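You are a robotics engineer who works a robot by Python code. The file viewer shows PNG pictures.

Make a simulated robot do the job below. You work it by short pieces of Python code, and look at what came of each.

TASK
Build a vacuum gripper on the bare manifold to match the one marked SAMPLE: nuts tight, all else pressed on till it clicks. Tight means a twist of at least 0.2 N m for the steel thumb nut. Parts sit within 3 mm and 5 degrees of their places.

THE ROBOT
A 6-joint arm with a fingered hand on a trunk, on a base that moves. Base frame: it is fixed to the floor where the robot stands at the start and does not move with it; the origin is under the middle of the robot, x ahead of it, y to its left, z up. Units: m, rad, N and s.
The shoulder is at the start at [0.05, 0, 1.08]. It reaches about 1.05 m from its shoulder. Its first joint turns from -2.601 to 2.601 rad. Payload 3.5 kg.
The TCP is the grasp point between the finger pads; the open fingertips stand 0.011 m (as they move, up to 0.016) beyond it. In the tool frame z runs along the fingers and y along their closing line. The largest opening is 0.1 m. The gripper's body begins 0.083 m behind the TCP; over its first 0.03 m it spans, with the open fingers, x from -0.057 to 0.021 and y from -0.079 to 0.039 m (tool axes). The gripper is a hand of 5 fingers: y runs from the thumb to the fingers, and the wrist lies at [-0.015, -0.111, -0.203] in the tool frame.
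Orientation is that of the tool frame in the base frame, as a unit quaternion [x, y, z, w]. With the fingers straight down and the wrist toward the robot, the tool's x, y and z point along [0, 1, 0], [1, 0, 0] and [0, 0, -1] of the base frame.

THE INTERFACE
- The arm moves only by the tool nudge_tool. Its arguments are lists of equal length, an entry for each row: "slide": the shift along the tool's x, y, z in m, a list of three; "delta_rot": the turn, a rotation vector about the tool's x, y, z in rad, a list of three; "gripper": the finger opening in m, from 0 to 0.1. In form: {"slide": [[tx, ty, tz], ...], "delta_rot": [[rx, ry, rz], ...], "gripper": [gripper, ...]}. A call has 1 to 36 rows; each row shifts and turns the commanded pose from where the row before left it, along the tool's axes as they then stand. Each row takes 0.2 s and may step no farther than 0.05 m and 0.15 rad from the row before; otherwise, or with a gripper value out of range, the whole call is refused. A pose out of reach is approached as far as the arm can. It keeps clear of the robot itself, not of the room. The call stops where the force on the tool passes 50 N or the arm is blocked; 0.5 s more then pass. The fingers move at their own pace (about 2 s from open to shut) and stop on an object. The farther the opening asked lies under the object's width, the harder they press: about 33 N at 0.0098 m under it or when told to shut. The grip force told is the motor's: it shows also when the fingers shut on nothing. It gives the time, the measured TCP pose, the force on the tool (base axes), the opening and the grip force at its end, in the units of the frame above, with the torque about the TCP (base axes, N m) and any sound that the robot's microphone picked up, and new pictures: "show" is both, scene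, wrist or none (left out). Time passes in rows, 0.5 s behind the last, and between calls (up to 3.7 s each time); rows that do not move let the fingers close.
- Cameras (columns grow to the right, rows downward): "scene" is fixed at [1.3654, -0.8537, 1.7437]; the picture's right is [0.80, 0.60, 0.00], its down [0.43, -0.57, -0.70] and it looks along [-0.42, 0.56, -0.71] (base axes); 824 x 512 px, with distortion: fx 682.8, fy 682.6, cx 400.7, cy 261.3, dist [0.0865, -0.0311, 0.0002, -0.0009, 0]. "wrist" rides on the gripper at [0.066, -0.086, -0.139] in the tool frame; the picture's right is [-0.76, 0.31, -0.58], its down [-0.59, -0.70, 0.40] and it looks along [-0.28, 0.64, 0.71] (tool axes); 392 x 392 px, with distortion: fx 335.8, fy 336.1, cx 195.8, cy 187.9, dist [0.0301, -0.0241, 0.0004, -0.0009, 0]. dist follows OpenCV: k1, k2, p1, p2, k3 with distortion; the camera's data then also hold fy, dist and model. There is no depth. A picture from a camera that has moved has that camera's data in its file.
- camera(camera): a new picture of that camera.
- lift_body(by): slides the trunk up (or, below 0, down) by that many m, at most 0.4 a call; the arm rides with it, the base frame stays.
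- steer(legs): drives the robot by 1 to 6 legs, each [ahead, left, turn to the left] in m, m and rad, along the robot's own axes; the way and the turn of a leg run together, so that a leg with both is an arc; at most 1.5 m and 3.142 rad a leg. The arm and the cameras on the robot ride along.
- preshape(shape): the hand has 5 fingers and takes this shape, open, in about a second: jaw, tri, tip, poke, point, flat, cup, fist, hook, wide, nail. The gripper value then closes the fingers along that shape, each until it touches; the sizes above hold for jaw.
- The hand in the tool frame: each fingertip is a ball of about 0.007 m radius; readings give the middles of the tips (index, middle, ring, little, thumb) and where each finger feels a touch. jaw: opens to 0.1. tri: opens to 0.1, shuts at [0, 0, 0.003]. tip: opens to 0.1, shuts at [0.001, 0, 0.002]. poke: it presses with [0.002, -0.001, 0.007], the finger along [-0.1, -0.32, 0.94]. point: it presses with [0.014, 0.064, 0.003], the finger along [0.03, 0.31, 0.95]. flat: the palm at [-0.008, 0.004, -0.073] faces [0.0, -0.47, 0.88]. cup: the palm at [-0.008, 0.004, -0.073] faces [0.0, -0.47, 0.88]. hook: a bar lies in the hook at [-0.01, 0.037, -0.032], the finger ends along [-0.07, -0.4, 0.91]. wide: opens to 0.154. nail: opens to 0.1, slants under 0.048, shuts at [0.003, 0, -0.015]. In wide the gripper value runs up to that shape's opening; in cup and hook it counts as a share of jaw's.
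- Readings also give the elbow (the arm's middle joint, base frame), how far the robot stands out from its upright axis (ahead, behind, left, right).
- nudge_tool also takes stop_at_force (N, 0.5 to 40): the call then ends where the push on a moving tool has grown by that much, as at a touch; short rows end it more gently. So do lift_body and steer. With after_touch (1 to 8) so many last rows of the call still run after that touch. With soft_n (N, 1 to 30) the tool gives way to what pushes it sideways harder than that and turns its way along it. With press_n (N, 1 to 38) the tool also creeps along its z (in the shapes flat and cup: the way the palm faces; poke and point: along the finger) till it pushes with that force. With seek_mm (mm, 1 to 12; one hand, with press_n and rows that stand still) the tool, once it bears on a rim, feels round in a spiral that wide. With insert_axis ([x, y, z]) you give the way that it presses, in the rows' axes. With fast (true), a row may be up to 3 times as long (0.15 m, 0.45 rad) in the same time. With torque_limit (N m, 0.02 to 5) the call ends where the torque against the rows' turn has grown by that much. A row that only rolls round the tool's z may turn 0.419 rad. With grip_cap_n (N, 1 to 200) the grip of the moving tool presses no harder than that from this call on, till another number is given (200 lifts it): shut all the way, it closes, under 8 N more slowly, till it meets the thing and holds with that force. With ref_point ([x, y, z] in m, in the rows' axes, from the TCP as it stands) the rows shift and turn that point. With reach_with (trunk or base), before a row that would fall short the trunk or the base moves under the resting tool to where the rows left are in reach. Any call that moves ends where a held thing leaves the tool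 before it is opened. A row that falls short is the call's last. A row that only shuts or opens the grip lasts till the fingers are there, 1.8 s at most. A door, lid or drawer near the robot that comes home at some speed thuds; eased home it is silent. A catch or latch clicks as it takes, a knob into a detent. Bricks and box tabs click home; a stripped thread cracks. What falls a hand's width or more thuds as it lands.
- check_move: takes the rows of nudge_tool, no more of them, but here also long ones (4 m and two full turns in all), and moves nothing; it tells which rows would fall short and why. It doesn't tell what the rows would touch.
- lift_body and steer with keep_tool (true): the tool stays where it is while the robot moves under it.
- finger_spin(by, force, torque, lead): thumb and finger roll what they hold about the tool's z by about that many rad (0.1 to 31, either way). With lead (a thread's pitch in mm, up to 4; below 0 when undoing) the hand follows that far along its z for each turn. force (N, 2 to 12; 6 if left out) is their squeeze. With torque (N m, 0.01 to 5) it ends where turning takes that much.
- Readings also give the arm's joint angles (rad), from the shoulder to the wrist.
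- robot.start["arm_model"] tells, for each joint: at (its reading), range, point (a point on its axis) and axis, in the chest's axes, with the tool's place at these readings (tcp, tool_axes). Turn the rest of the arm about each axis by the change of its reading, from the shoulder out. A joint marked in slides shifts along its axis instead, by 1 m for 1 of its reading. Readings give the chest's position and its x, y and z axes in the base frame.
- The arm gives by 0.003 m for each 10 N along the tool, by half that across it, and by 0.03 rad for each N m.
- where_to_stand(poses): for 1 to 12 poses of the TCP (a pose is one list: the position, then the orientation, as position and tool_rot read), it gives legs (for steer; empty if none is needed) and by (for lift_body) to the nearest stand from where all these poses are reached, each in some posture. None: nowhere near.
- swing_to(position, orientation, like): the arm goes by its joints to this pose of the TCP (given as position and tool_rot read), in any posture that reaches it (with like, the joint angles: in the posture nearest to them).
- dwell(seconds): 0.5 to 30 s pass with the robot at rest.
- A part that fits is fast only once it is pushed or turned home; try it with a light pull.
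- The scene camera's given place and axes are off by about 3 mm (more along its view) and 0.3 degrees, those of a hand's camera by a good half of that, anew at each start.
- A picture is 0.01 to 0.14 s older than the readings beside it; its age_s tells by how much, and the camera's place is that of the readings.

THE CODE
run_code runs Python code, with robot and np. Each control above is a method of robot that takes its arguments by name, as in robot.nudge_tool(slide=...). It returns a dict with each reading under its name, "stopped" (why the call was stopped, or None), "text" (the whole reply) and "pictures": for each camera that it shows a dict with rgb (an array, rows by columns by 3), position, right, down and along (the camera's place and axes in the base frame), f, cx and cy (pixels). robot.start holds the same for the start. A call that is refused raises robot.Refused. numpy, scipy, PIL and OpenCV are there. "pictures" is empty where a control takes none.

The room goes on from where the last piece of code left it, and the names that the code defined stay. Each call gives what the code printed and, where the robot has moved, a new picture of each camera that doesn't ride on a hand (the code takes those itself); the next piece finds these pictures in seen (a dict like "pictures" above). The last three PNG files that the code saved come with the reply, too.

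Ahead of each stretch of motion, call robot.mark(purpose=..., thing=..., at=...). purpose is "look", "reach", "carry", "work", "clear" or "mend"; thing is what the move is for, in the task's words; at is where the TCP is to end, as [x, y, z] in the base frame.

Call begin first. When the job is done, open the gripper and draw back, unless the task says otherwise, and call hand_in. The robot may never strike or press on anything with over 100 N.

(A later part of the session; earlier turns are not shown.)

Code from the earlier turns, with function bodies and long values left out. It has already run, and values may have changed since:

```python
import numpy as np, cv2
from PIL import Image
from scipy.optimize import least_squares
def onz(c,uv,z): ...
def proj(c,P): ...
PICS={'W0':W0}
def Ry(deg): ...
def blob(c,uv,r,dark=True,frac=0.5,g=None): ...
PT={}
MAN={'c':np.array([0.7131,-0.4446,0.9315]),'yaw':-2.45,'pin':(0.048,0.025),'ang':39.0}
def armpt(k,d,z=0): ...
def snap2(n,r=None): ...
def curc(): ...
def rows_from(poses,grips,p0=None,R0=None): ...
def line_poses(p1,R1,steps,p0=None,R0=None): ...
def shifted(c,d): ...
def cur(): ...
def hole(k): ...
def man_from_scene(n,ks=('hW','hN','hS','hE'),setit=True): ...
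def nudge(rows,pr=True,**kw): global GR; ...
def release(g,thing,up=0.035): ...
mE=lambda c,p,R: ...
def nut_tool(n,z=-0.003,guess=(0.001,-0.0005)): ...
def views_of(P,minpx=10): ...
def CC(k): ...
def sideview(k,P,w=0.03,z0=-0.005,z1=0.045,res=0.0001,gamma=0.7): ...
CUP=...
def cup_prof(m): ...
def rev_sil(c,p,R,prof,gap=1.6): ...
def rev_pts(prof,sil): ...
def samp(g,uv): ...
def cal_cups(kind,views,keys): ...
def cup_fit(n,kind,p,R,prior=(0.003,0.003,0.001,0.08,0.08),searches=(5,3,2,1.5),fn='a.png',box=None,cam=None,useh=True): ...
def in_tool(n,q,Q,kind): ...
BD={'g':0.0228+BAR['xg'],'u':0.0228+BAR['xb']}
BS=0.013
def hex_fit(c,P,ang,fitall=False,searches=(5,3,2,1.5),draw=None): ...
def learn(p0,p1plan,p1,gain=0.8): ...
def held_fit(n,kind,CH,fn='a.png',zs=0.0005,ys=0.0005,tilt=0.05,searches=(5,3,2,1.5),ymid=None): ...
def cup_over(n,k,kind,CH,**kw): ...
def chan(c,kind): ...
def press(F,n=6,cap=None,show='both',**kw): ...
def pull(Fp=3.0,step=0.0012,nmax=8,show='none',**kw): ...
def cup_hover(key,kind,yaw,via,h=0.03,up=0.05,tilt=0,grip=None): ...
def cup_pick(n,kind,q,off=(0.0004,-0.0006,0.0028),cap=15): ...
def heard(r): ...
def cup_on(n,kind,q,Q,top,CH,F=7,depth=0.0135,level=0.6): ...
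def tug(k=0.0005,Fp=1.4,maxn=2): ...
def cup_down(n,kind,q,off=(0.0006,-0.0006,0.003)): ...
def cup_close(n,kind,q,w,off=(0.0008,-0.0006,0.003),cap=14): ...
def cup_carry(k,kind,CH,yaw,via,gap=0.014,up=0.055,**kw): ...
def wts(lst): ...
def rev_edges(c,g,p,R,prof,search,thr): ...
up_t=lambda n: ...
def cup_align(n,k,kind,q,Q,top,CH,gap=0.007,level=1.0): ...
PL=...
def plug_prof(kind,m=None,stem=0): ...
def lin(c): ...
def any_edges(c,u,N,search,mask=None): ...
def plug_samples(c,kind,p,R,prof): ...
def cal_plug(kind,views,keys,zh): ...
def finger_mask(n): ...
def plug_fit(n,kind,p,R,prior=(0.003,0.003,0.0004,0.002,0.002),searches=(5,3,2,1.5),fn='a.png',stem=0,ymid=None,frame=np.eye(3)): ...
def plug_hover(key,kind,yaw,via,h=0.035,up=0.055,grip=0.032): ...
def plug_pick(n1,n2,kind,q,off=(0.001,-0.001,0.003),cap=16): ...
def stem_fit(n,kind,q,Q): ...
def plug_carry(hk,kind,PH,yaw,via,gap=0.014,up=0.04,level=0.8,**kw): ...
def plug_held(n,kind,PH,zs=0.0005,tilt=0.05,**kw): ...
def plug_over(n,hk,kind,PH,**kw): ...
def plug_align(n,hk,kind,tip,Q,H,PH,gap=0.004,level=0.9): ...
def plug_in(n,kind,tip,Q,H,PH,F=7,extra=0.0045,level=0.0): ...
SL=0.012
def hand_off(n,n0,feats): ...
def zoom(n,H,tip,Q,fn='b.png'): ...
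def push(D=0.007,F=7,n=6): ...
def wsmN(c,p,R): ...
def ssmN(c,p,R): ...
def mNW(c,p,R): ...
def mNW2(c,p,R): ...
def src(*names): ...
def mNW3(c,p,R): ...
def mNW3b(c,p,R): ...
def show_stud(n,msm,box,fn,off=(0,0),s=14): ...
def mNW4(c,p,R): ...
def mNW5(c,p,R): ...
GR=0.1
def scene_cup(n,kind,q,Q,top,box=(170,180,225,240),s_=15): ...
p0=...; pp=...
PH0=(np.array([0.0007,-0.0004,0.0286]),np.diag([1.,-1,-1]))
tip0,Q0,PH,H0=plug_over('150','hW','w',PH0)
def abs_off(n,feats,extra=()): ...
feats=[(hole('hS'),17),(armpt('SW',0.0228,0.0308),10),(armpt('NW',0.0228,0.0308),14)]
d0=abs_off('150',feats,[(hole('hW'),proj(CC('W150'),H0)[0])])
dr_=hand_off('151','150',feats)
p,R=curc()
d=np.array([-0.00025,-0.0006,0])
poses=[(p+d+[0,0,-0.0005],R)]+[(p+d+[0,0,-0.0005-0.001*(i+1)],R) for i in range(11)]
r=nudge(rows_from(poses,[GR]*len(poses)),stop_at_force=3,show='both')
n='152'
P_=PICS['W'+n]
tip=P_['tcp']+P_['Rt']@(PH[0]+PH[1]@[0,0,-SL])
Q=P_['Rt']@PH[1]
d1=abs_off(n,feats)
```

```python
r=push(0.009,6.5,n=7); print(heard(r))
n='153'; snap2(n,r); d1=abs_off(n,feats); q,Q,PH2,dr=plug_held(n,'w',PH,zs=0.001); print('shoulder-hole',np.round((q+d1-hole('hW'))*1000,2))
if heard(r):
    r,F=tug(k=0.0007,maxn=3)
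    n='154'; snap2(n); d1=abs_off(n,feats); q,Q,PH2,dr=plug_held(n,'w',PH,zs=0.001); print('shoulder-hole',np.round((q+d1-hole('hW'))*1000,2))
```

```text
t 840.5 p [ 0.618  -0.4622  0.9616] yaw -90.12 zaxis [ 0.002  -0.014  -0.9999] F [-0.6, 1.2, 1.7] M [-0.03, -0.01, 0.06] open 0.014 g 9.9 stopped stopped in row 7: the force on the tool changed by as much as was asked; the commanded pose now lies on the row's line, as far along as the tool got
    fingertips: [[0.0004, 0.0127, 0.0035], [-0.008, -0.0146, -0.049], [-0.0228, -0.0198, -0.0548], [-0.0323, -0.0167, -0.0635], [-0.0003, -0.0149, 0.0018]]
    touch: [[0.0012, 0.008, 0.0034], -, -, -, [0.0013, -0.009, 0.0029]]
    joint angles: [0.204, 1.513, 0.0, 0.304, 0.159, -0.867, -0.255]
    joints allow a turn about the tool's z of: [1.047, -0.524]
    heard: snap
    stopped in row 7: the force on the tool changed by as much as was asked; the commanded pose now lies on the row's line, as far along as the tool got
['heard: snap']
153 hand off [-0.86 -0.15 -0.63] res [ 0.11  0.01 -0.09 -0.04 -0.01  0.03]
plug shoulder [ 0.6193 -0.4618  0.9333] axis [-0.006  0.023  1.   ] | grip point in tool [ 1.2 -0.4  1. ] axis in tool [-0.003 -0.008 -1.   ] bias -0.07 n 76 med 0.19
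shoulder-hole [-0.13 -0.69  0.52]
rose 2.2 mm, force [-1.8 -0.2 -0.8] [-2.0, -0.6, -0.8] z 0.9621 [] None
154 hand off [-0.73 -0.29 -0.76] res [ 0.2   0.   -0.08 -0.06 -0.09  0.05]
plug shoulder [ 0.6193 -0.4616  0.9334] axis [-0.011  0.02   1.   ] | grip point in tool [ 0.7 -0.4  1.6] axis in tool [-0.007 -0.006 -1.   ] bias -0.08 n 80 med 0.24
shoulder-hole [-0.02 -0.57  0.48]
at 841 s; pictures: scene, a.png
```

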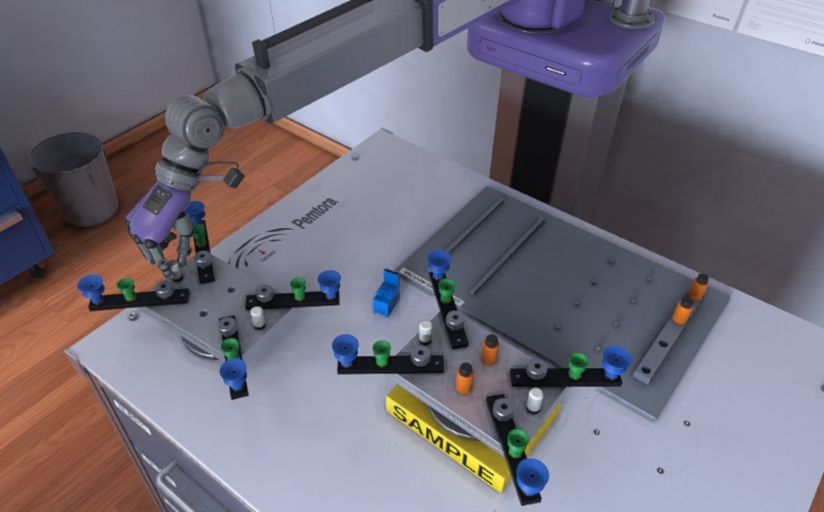

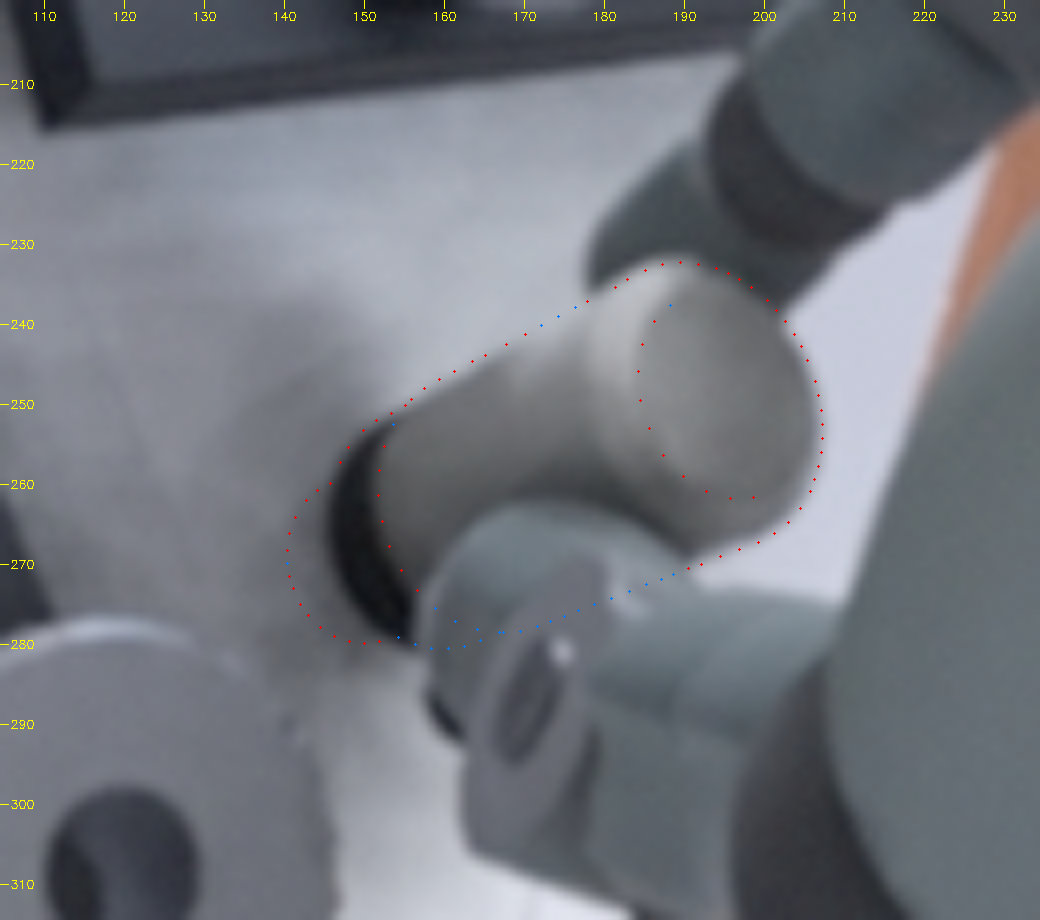

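```python
r=release(0.030,'white plug',up=0.06); print(heard(r))
r,p0,pp=plug_hover('o2','o',-35,[(np.array([0.72,-0.33,1.06]),Ry(-84)),(np.array([0.95,-0.12,1.07]),Ry(-62)),(np.array([1.24,-0.03,1.045]),None)],h=0.035,up=0.06,grip=0.035)
n='155'; snap2(n,r); learn(p0,pp,cur()[0],gain=0.5)
man_from_scene(n,('hN','hS'),setit=False)
q,Q,PH,dr=plug_fit(n,'o',PT['o2'],np.eye(3))
```

```text
t 843.3 p [ 0.6191 -0.4629  0.9621] yaw -90.23 zaxis [ 0.004  -0.014  -0.9999] F [0.2, 0.2, 0.8] M [0.02, 0.01, -0.02] open 0.0263 g 0.0 stopped None
    mean force: [-0.49, 0.04, -0.71]
    fingertips: [[0.0003, 0.0222, 0.0035], [-0.0087, -0.0115, -0.0317], [-0.0241, -0.016, -0.0411], [-0.0335, -0.0159, -0.0488], [-0.0001, -0.0233, 0.0033]]
    joint angles: [0.202, 1.515, 0.0, 0.304, 0.157, -0.869, -0.251]
    joints allow a turn about the tool's z of: [1.047, -0.524]
[]
NOT MOVED: would fall short: row 14 (row 14: joint 3 at its end (1 is at the shoulder); short by 0.028 m and 0.035 rad; another posture of the arm reaches the last pose; with reach_with the robot looks for a place from which the rows are in reach)
fingertips at the last pose, as now bent (base frame): [[1.308, -0.03, 0.953], [1.276, -0.016, 0.989], [1.264, -0.027, 0.998], [1.258, -0.035, 1.006], [1.272, -0.004, 0.954]]
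Traceback (most recent call last):
  File "code234", line 2, in <module>
    r,p0,pp=plug_hover('o2','o',-35,[(np.array([0.72,-0.33,1.06]),Ry(-84)),(np.array([0.95,-0.12,1.07]),Ry(-62)),(np.array([1.24,-0.03,1.045]),None)],h=0.035,up=0.06,grip=0.035)
            ~~~~~~~~~~^^^^^^^^^^^^^^^^^^^^^^^^^^^^^^^^^^^^^^^^^^^^^^^^^^^^^^^^^^^^^^^^^^^^^^^^^^^^^^^^^^^^^^^^^^^^^^^^^^^^^^^^^^^^^^^^^^^^^^^^^^^^^^^^^^^^^^^^^^^^^^^^^^^^^^^^^^^
  File "code157", line 25, in plug_hover
    r=to_hover(P,Rg,PL[kind]['name'],[(v[0],tocmd(v[1]) if v[1] is not None else Rg) for v in via],h=h,grip=grip,up=up,gspan=(0.2,1)); return r,p0,P+[0,0,h]
  File "code75", line 21, in to_hover
    return go([(p+[0,0,up],R)]+via+[(P+[0,0,h+0.04],Rg),(P+[0,0,h],Rg)],grip=grip,pk=dict(vstart=0.008,vend=0.006,acc=0.013),**kw)
  File "code29", line 53, in go
    if not okmove(c): print('NOT MOVED:',c['text']); raise RuntimeError('check failed')
                                                     ^^^^^^^^^^^^^^^^^^^^^^^^^^^^^^^^^^
RuntimeError: check failed
at 843 s; pictures: scene
```

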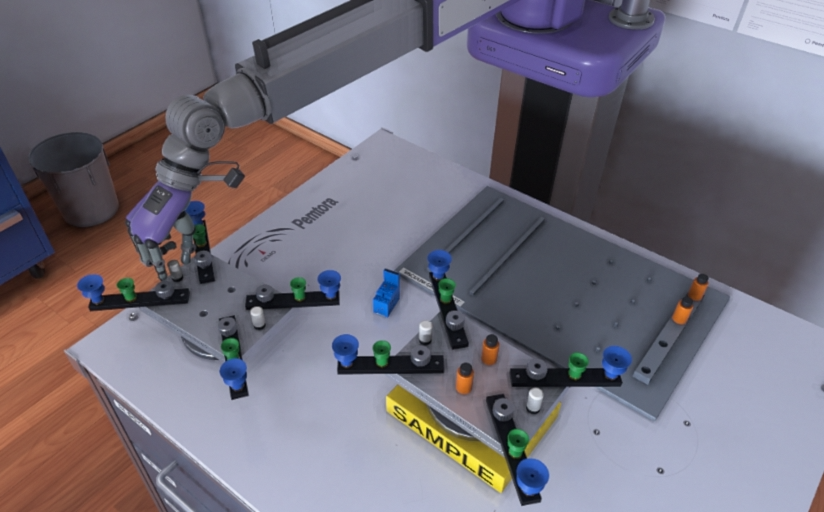

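```python
r,p0,pp=plug_hover('o2','o',-35,[(np.array([0.73,-0.35,1.06]),Ry(-84)),(np.array([0.98,-0.18,1.085]),Ry(-62)),(np.array([1.24,-0.045,1.05]),None)],h=0.035,up=0.06,grip=0.035)
n='155'; snap2(n,r); learn(p0,pp,cur()[0],gain=0.5)
man_from_scene(n,('hN','hS'),setit=False)
q,Q,PH,dr=plug_fit(n,'o',PT['o2'],np.eye(3))
```

```text
t 849.3 p [ 1.2904 -0.0174  0.9558] yaw -34.82 zaxis [-0.0009  0.0018 -1.    ] F [0.4, 0.3, 0.1] M [0.0, 0.01, 0.01] open 0.0326 g 0.1 stopped None
    fingertips: [[0.0004, 0.0243, 0.0037], [-0.0087, -0.0115, -0.0317], [-0.0241, -0.016, -0.0411], [-0.0335, -0.0159, -0.0488], [-0.0001, -0.0252, 0.0034]]
    joint angles: [-0.834, 1.487, 0.0, 0.106, 0.096, -0.848, -0.161]
    joints allow a turn about the tool's z of: [2.443, -2.269]
tilt estimate mended by [-0.0005  0.0008  0.0002]
manifold [ 0.7064 -0.4572  2.772 ] moved [ 0. -0.] 0.08 res [-0.   0.1  0.  -0.1]
plug shoulder [ 1.2909 -0.017   0.8924] axis [ 0. -0.  1.] | grip point in tool [-0.  -0.2 36.4] axis in tool [ 0.001 -0.002 -1.   ] bias -0.06 n 79 med 0.21
at 849 s; pictures: scene, a.png
```

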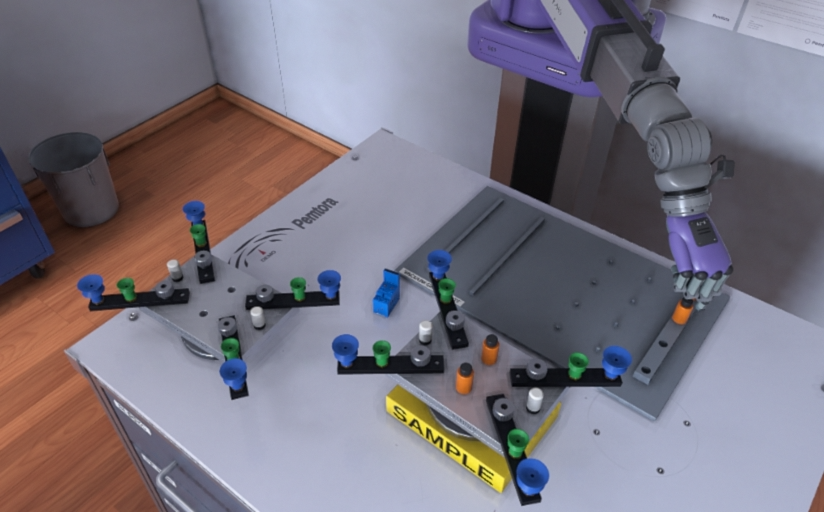

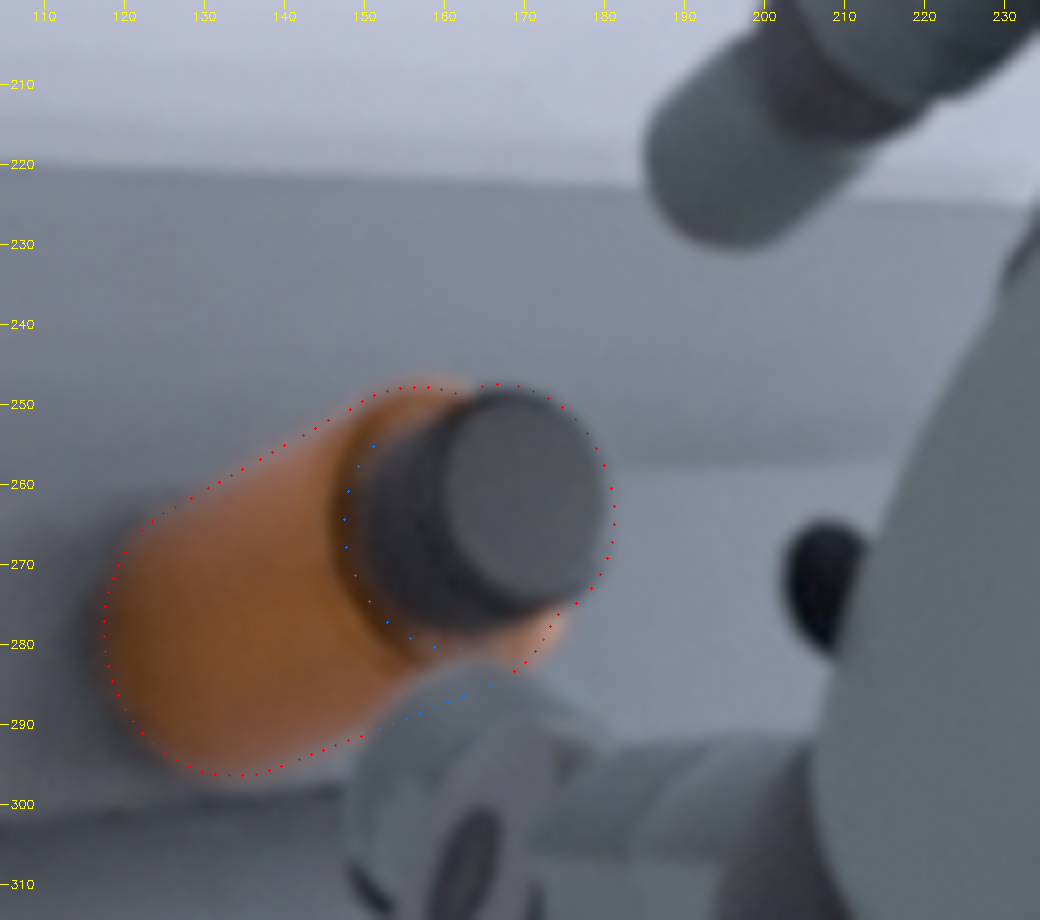

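```python
PL['o']['grip']=0.026
q,Q,PH=plug_pick('156','157','o',q,off=(0.0008,-0.0003,0.003),cap=11)
```

```text
t 850.7 p [ 1.2908 -0.0181  0.9211] yaw -34.82 zaxis [-0.0027  0.0008 -1.    ] F [1.3, 0.4, -0.4] M [-0.01, 0.01, 0.0] open 0.0326 g 0.0 stopped None
    fingertips: [[0.0004, 0.0243, 0.0037], [-0.0087, -0.0115, -0.0317], [-0.0241, -0.016, -0.0411], [-0.0335, -0.0159, -0.0488], [-0.0001, -0.0252, 0.0034]]
    joint angles: [-0.834, 1.429, 0.0, 0.108, 0.103, -0.791, -0.168]
    joints allow a turn about the tool's z of: [2.443, -2.443]
plug shoulder [ 1.2911 -0.0175  0.8924] axis [-0. -0.  1.] | grip point in tool [0.4 0.5 2.8] axis in tool [-0.001 -0.002 -1.   ] bias -0.17 n 89 med 0.18
t 852.9 p [ 1.2904 -0.0182  0.9207] yaw -34.82 zaxis [-0.0009  0.0018 -1.    ] F [-0.4, 0.1, 0.2] M [0.01, -0.01, 0.03] open 0.0156 g 11.5 stopped None
    mean force: [0.07, -0.16, -0.04]
    fingertips: [[0.0009, 0.0146, 0.0032], [-0.0082, -0.0171, -0.0469], [-0.0232, -0.0193, -0.0522], [-0.0322, -0.018, -0.0608], [0.0005, -0.0166, 0.0026]]
    touch: [[0.0013, 0.0104, 0.0033], -, -, -, [0.0002, -0.0123, 0.0036]]
    joint angles: [-0.834, 1.429, 0.0, 0.11, 0.103, -0.791, -0.169]
    joints allow a turn about the tool's z of: [2.443, -2.443]
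plug shoulder [ 1.2897 -0.0165  0.8926] axis [ 0.012 -0.012  1.   ] | grip point in tool [ 0.9 -0.8  2.6] axis in tool [-0.002  0.015 -1.   ] bias -0.14 n 67 med 0.17
at 853 s; pictures: scene, b.png, a.png
```

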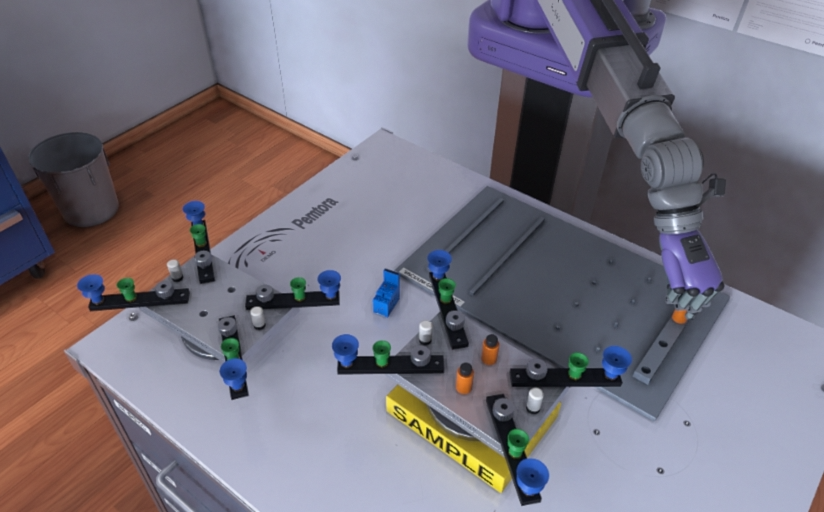

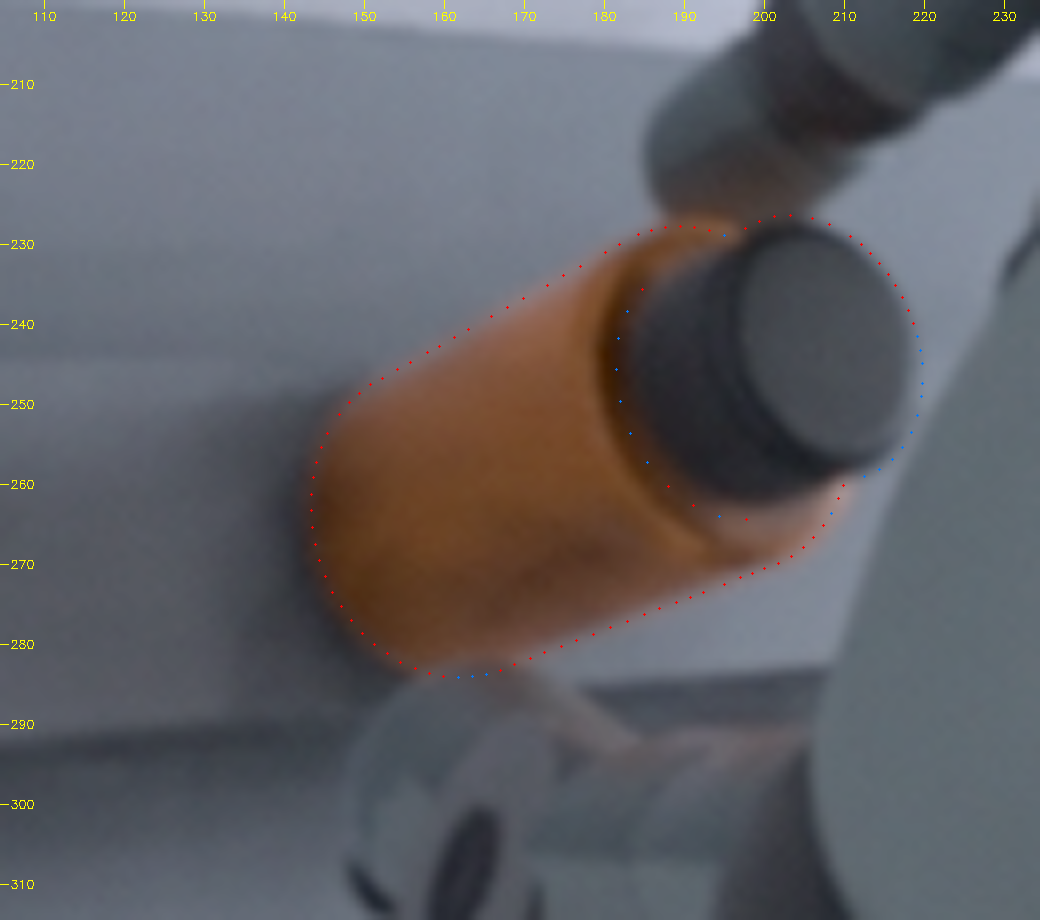

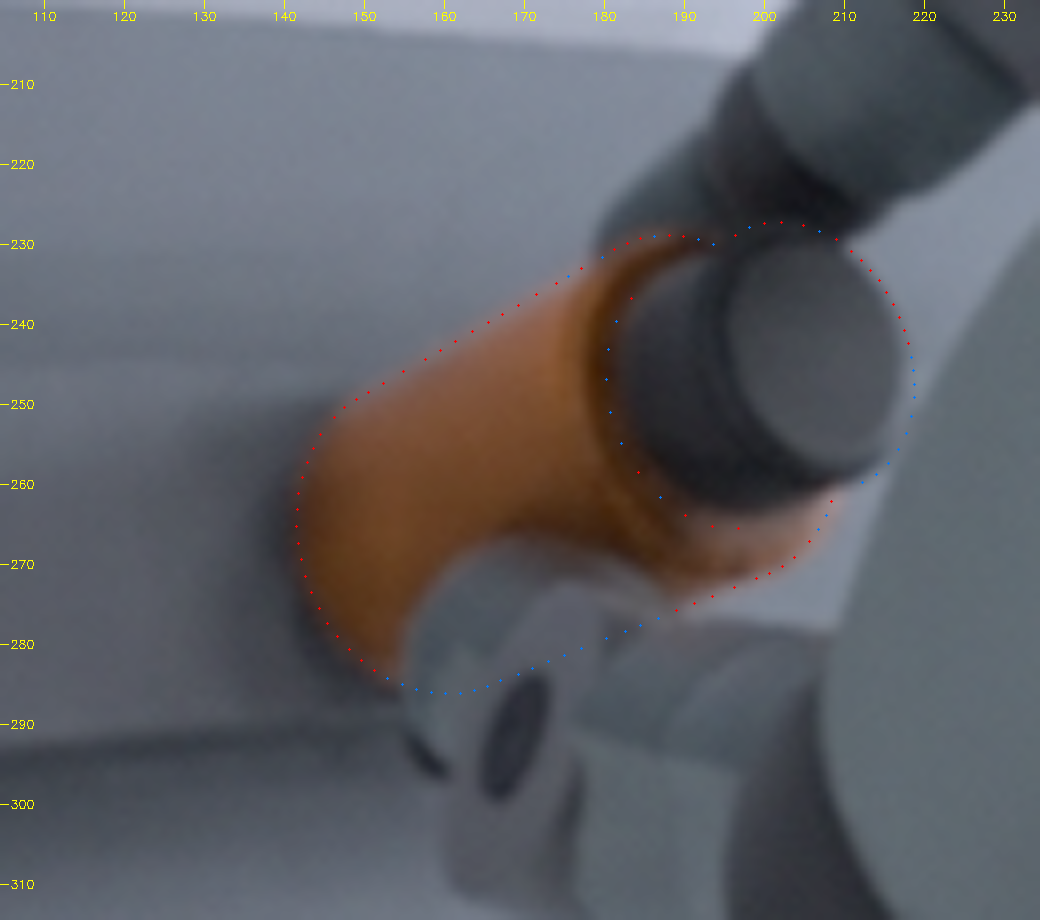

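```python
PH157=PH
r,p0,pp=plug_carry('hS','o',PH,-92,[(np.array([1.22,-0.055,1.05]),Ry(-42)),(np.array([0.98,-0.20,1.105]),Ry(-66)),(np.array([0.77,-0.42,1.07]),None)],up=0.055,gap=0.016)
n='158'; snap2(n,r); learn(p0,pp,cur()[0],gain=0.5)
tip,Q,PH,H=plug_over(n,'hS','o',PH)
Image.fromarray(PICS['W'+n]['rgb']).resize((980,980),Image.BICUBIC).save('b.png')
```

```text
t 858.8 p [ 0.7086 -0.4875  0.9902] yaw -91.95 zaxis [-0.0062 -0.0119 -0.9999] F [0.0, 0.1, -0.4] M [0.02, -0.01, -0.02] open 0.0155 g 10.7 stopped None
    fingertips: [[0.0009, 0.0146, 0.0032], [-0.0083, -0.0154, -0.0486], [-0.0226, -0.0195, -0.0541], [-0.0314, -0.0169, -0.0626], [0.0005, -0.0166, 0.0026]]
    touch: [[0.0008, 0.0106, 0.0034], -, -, -, [0.0002, -0.0126, 0.0029]]
    joint angles: [0.08, 1.552, 0.0, 0.316, 0.023, -0.892, -0.047]
    joints allow a turn about the tool's z of: [0.698, -0.349]
tilt estimate mended by [-0.0006  0.0007  0.0002]
plug shoulder [ 0.7087 -0.4869  0.9614] axis [ 0.    -0.002  1.   ] | grip point in tool [ 0.9 -0.6  2.7] axis in tool [-0.006  0.013 -1.   ] bias 0.09 n 77 med 0.14
hole off [ 1.02 -0.11 -0.19] n 26 | tip - hole [-0.03  0.36 17.3 ]
at 859 s; pictures: scene, a.png, b.png
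```

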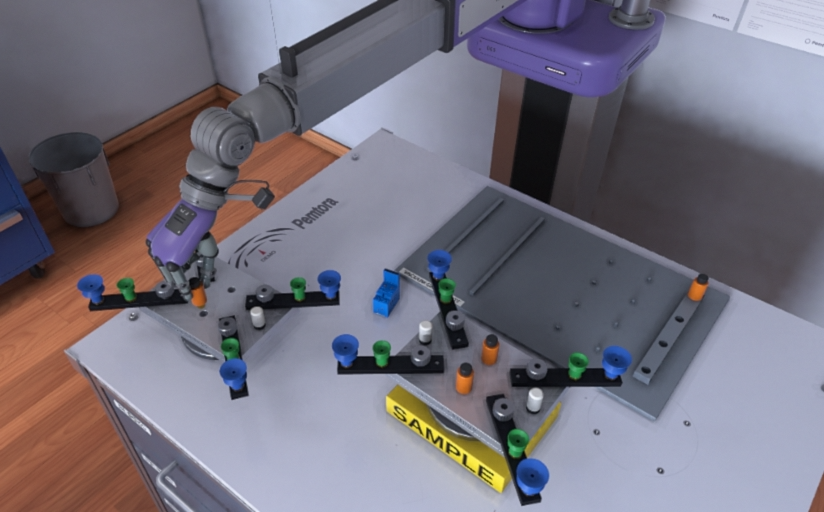

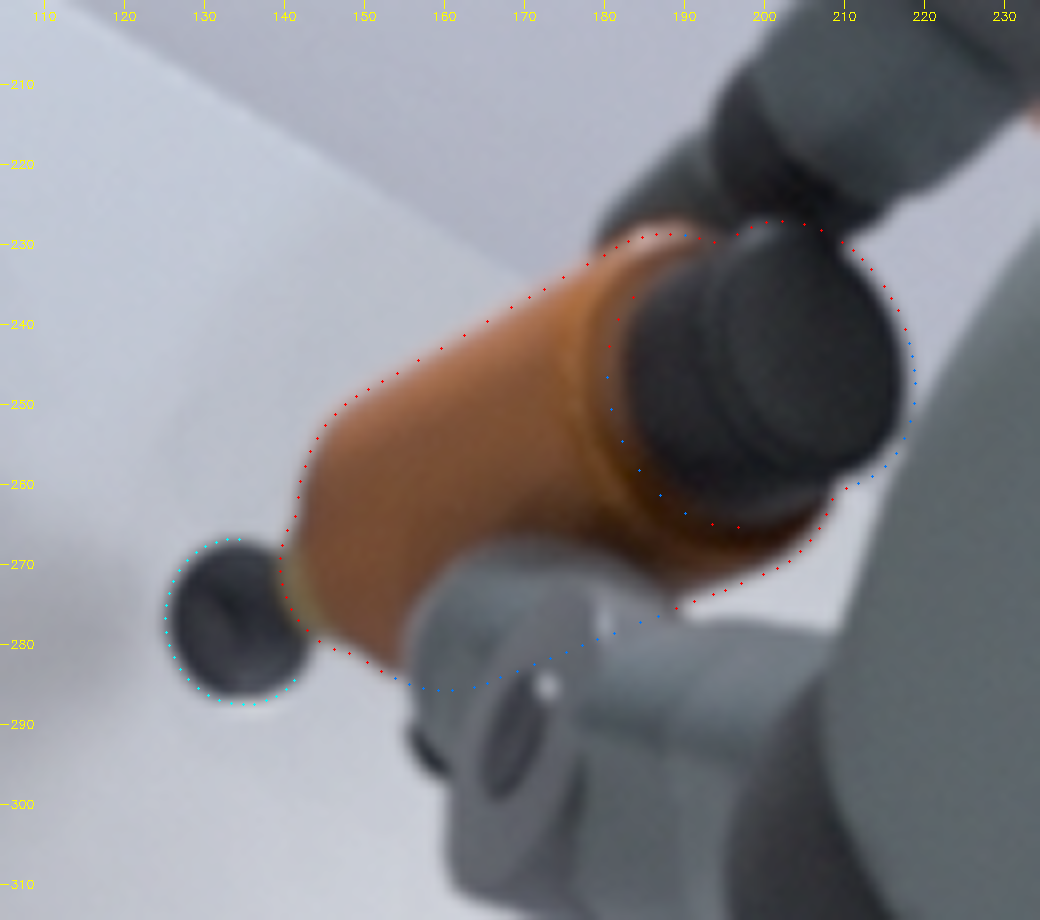

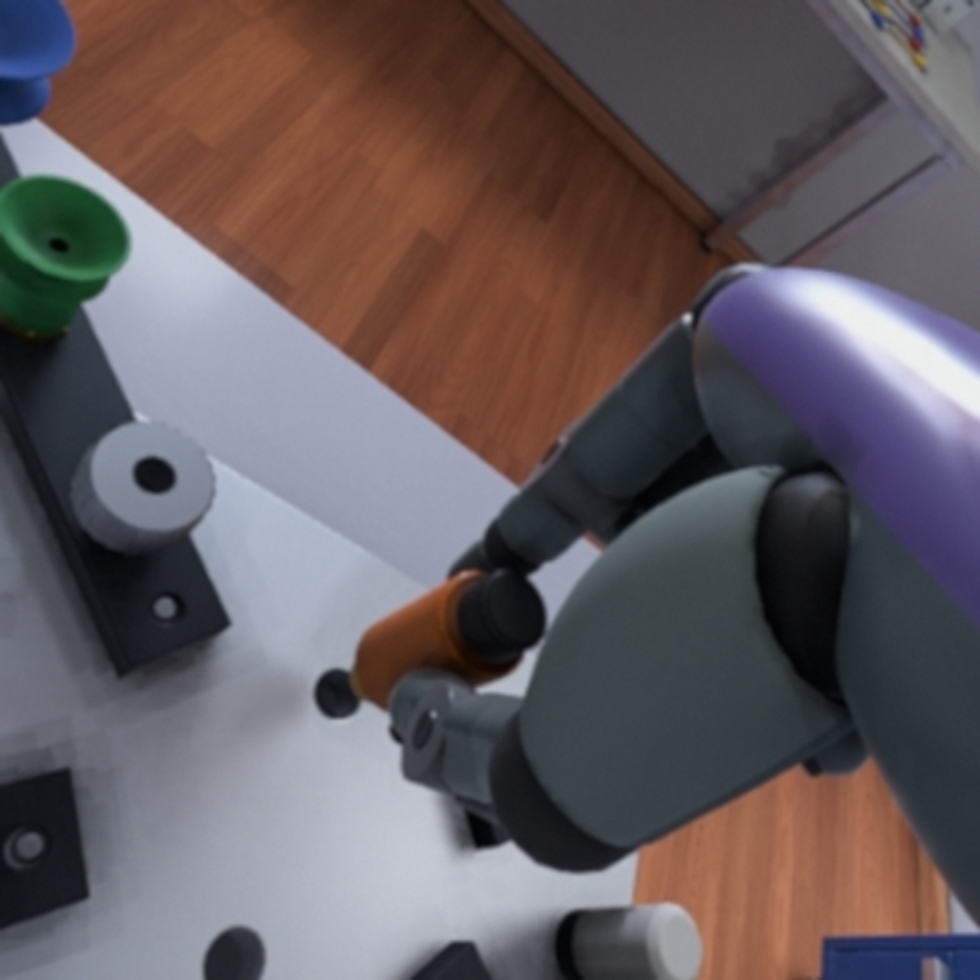

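```python
c=CC('W158'); ug=blob(c,blob(c,(23,97.5),6),5); G_=onz(c,ug,MAN['c'][2]+BS+CUP['g']['zh'])
fe0=[(armpt('SE',0.0228,0.0308),13)]
d0=abs_off('158',fe0,[(hole('hS'),proj(c,H)[0])]); print('tip-hole',np.round((tip+d0-hole('hS'))*1000,2),'green',G_+d0-armpt('SE',BD['g'],BS+CUP['g']['zh']))
feats=[(armpt('SE',0.0228,0.0308)-d0,13),(G_,5)]
H0=H.copy(); tip0=tip.copy(); PH158=PH
p,R=curc(); p1=p+(H+[0,0,0.0035]-tip)*[0.7,0.7,1]
r=nudge(rows_from(line_poses(p1,R,[1,1.5,1.3,1,0.5]),[GR]*5),show='wrist'); n='159'; snap2(n,r)
P_=PICS['W'+n]; tip=P_['tcp']+P_['Rt']@(PH[0]+PH[1]@[0,0,-SL]); Q=P_['Rt']@PH[1]
dr_=hand_off(n,'158',feats); print('rel',np.round((tip+dr_-H0)*1000,2),Q[:,2]); zoom(n,H0-dr_,tip,Q)
```

```text
158 hand off [-0.94  0.18  0.18] res [0.01 0.   0.02 0.02]
tip-hole [ 0.05  0.44 17.48] green [0.0007 0.0002 0.0002]
t 860.3 p [ 0.706  -0.487   0.9772] yaw -91.95 zaxis [-0.0062 -0.0119 -0.9999] F [0.4, -0.3, -0.2] M [0.0, -0.01, -0.01] open 0.0155 g 11.0 stopped None
    fingertips: [[0.0009, 0.0146, 0.0032], [-0.0083, -0.0154, -0.0486], [-0.0226, -0.0195, -0.0541], [-0.0314, -0.0169, -0.0626], [0.0005, -0.0166, 0.0026]]
    touch: [[0.0011, 0.0103, 0.0026], -, -, -, [0.0001, -0.0126, 0.0033]]
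    joint angles: [0.082, 1.534, 0.0, 0.316, 0.024, -0.876, -0.049]
    joints allow a turn about the tool's z of: [0.698, -0.349]
159 hand off [ 1.18 -0.34 -0.55] res [ 0.07 -0.06 -0.08  0.06]
rel [-1.33  0.85  3.68] [-0.0013 -0.0017  1.    ]
at 860 s; pictures: scene, b.png
```

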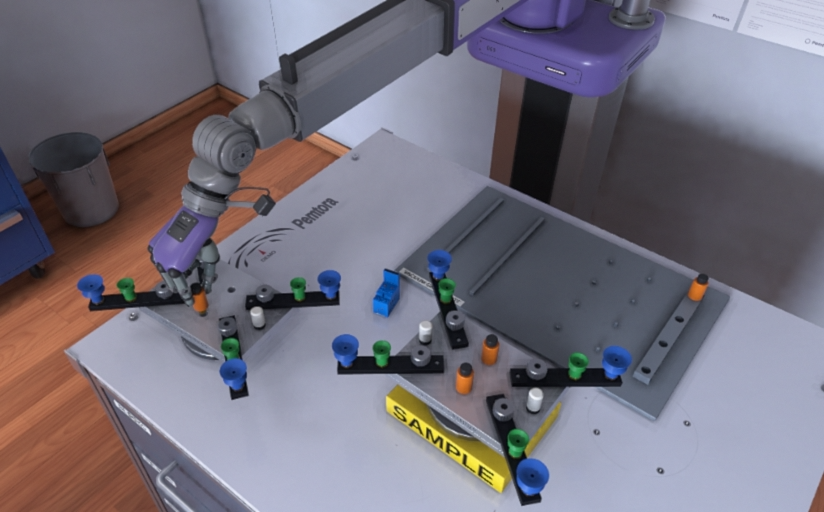

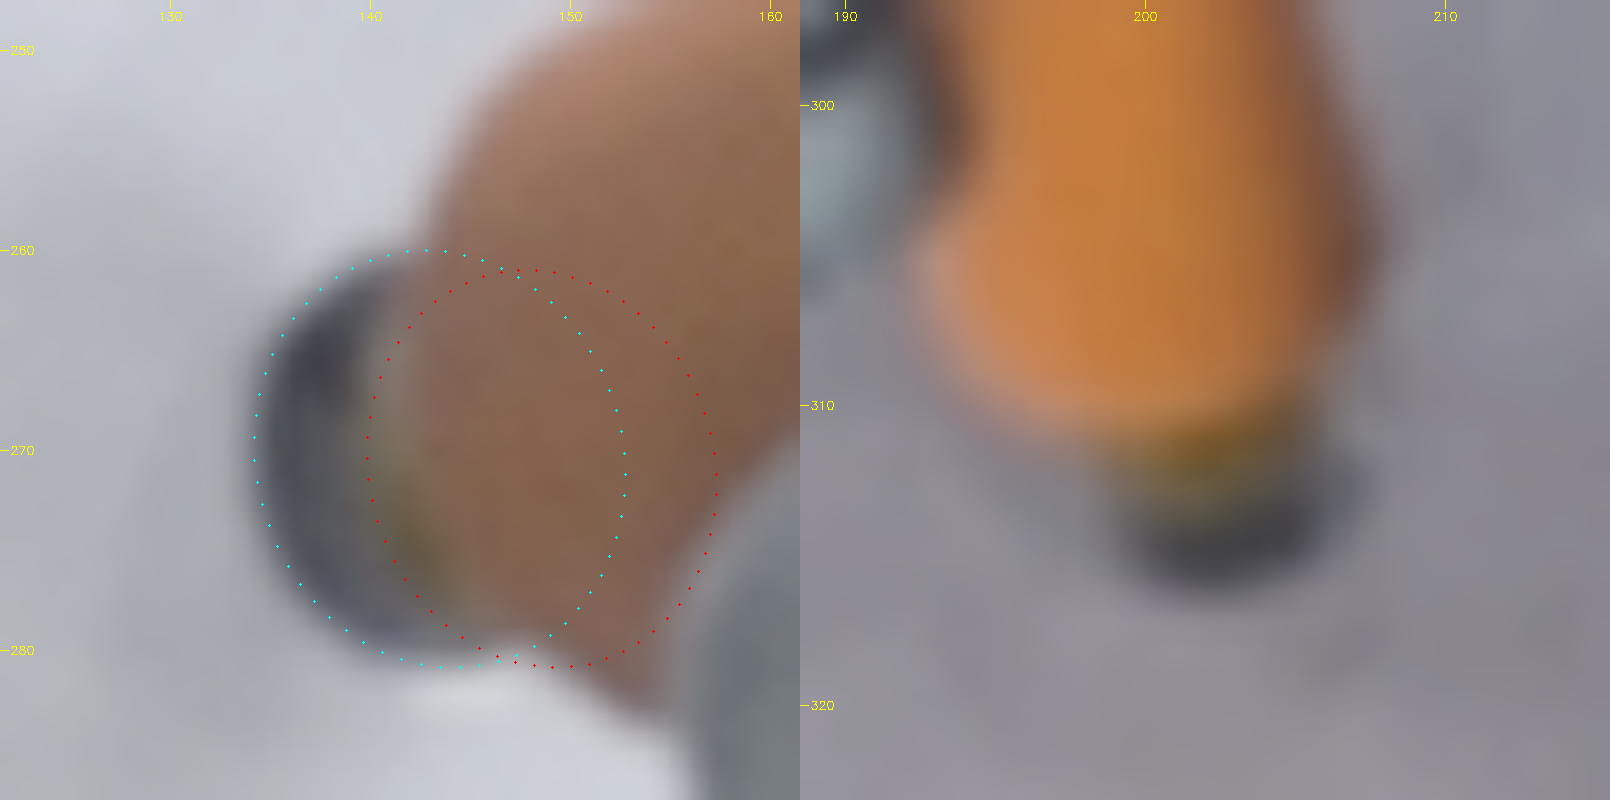

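```python
p,R=curc(); d=np.array([0.0009,-0.0006,-0.001])
r=nudge(rows_from([(p+d*0.6,R),(p+d,R)],[GR]*2),show='wrist'); n='160'; snap2(n,r)
P_=PICS['W'+n]; tip=P_['tcp']+P_['Rt']@(PH[0]+PH[1]@[0,0,-SL]); Q=P_['Rt']@PH[1]
dr_=hand_off(n,'158',feats); print('rel',np.round((tip+dr_-H0)*1000,2),Q[:,2]); zoom(n,H0-dr_,tip,Q)
```

```text
t 861.0 p [ 0.707  -0.4884  0.9755] yaw -91.95 zaxis [-0.0062 -0.0119 -0.9999] F [-0.4, -0.6, -0.5] M [0.02, 0.0, 0.03] open 0.0155 g 10.4 stopped None
    fingertips: [[0.0009, 0.0146, 0.0032], [-0.0083, -0.0154, -0.0486], [-0.0226, -0.0195, -0.0541], [-0.0314, -0.0169, -0.0626], [0.0005, -0.0166, 0.0026]]
    touch: [[0.0008, 0.0098, 0.0038], -, -, -, [-0.0003, -0.0121, 0.003]]
    joint angles: [0.08, 1.532, 0.0, 0.316, 0.023, -0.874, -0.047]
    joints allow a turn about the tool's z of: [0.698, -0.349]
160 hand off [ 1.36 -0.15  0.4 ] res [-0.03  0.01  0.03 -0.02]
rel [-0.06 -0.32  3.03] [ 0.0008 -0.0022  1.    ]
at 861 s; pictures: scene, b.png
```

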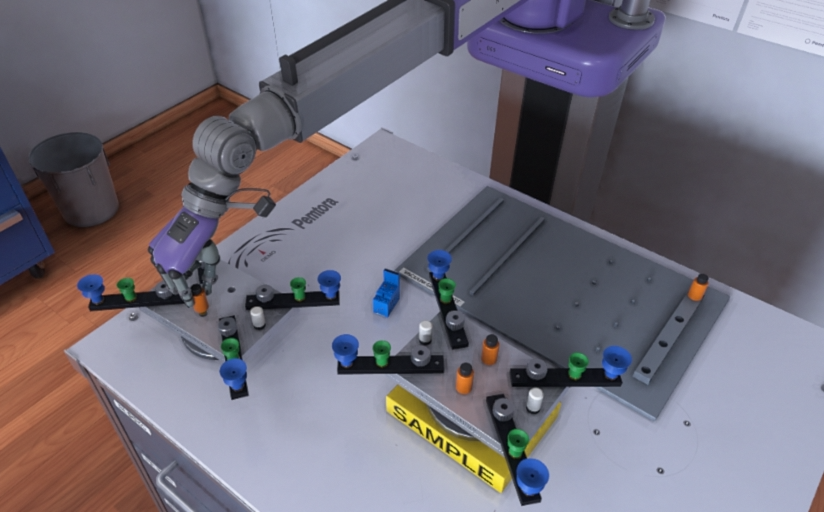

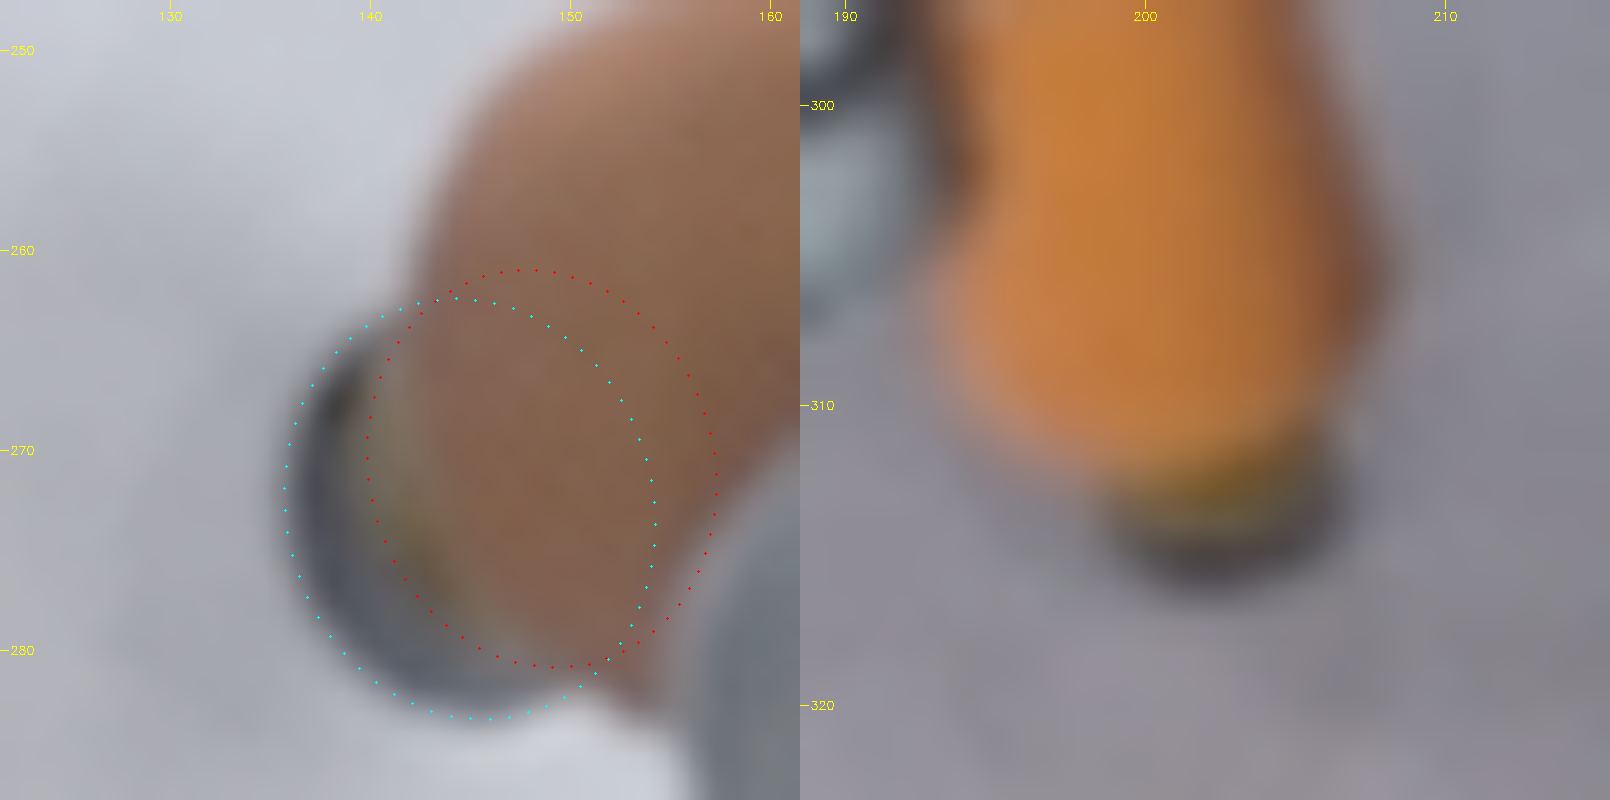

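```python
p,R=curc()
robot.mark(purpose='work',thing='orange plug',at=[float(p[0]),float(p[1]),float(p[2]-0.015)])
poses=[(p+[0,0,-0.001*(i+1)],R) for i in range(11)]
r=nudge(rows_from(poses,[GR]*len(poses)),stop_at_force=3,show='both')
n='161'; snap2(n,r); P_=PICS['W'+n]; tip=P_['tcp']+P_['Rt']@(PH[0]+PH[1]@[0,0,-SL]); Q=P_['Rt']@PH[1]
dr_=hand_off(n,'158',feats); print('rel',np.round((tip+dr_-H0)*1000,2),Q[:,2]); zoom(n,H0-dr_,tip,Q)
```

```text
t 863.5 p [ 0.7076 -0.4884  0.9637] yaw -91.95 zaxis [-0.0062 -0.0099 -0.9999] F [-1.4, -0.2, -0.5] M [-0.01, 0.01, 0.04] open 0.0155 g 11.2 stopped None
    fingertips: [[0.0009, 0.0146, 0.0032], [-0.0083, -0.0154, -0.0486], [-0.0226, -0.0195, -0.0541], [-0.0314, -0.0169, -0.0626], [0.0005, -0.0166, 0.0026]]
    touch: [[0.001, 0.0101, 0.0024], -, -, -, [0.0004, -0.0122, 0.0031]]
    joint angles: [0.08, 1.52, 0.0, 0.318, 0.023, -0.862, -0.049]
    joints allow a turn about the tool's z of: [0.698, -0.349]
161 hand off [ 0.54 -0.44  0.75] res [ 0.01 -0.   -0.01 -0.01]
rel [-0.37 -0.15 -7.93] [ 0.0012 -0.0028  1.    ]
at 864 s; pictures: scene, b.png
```

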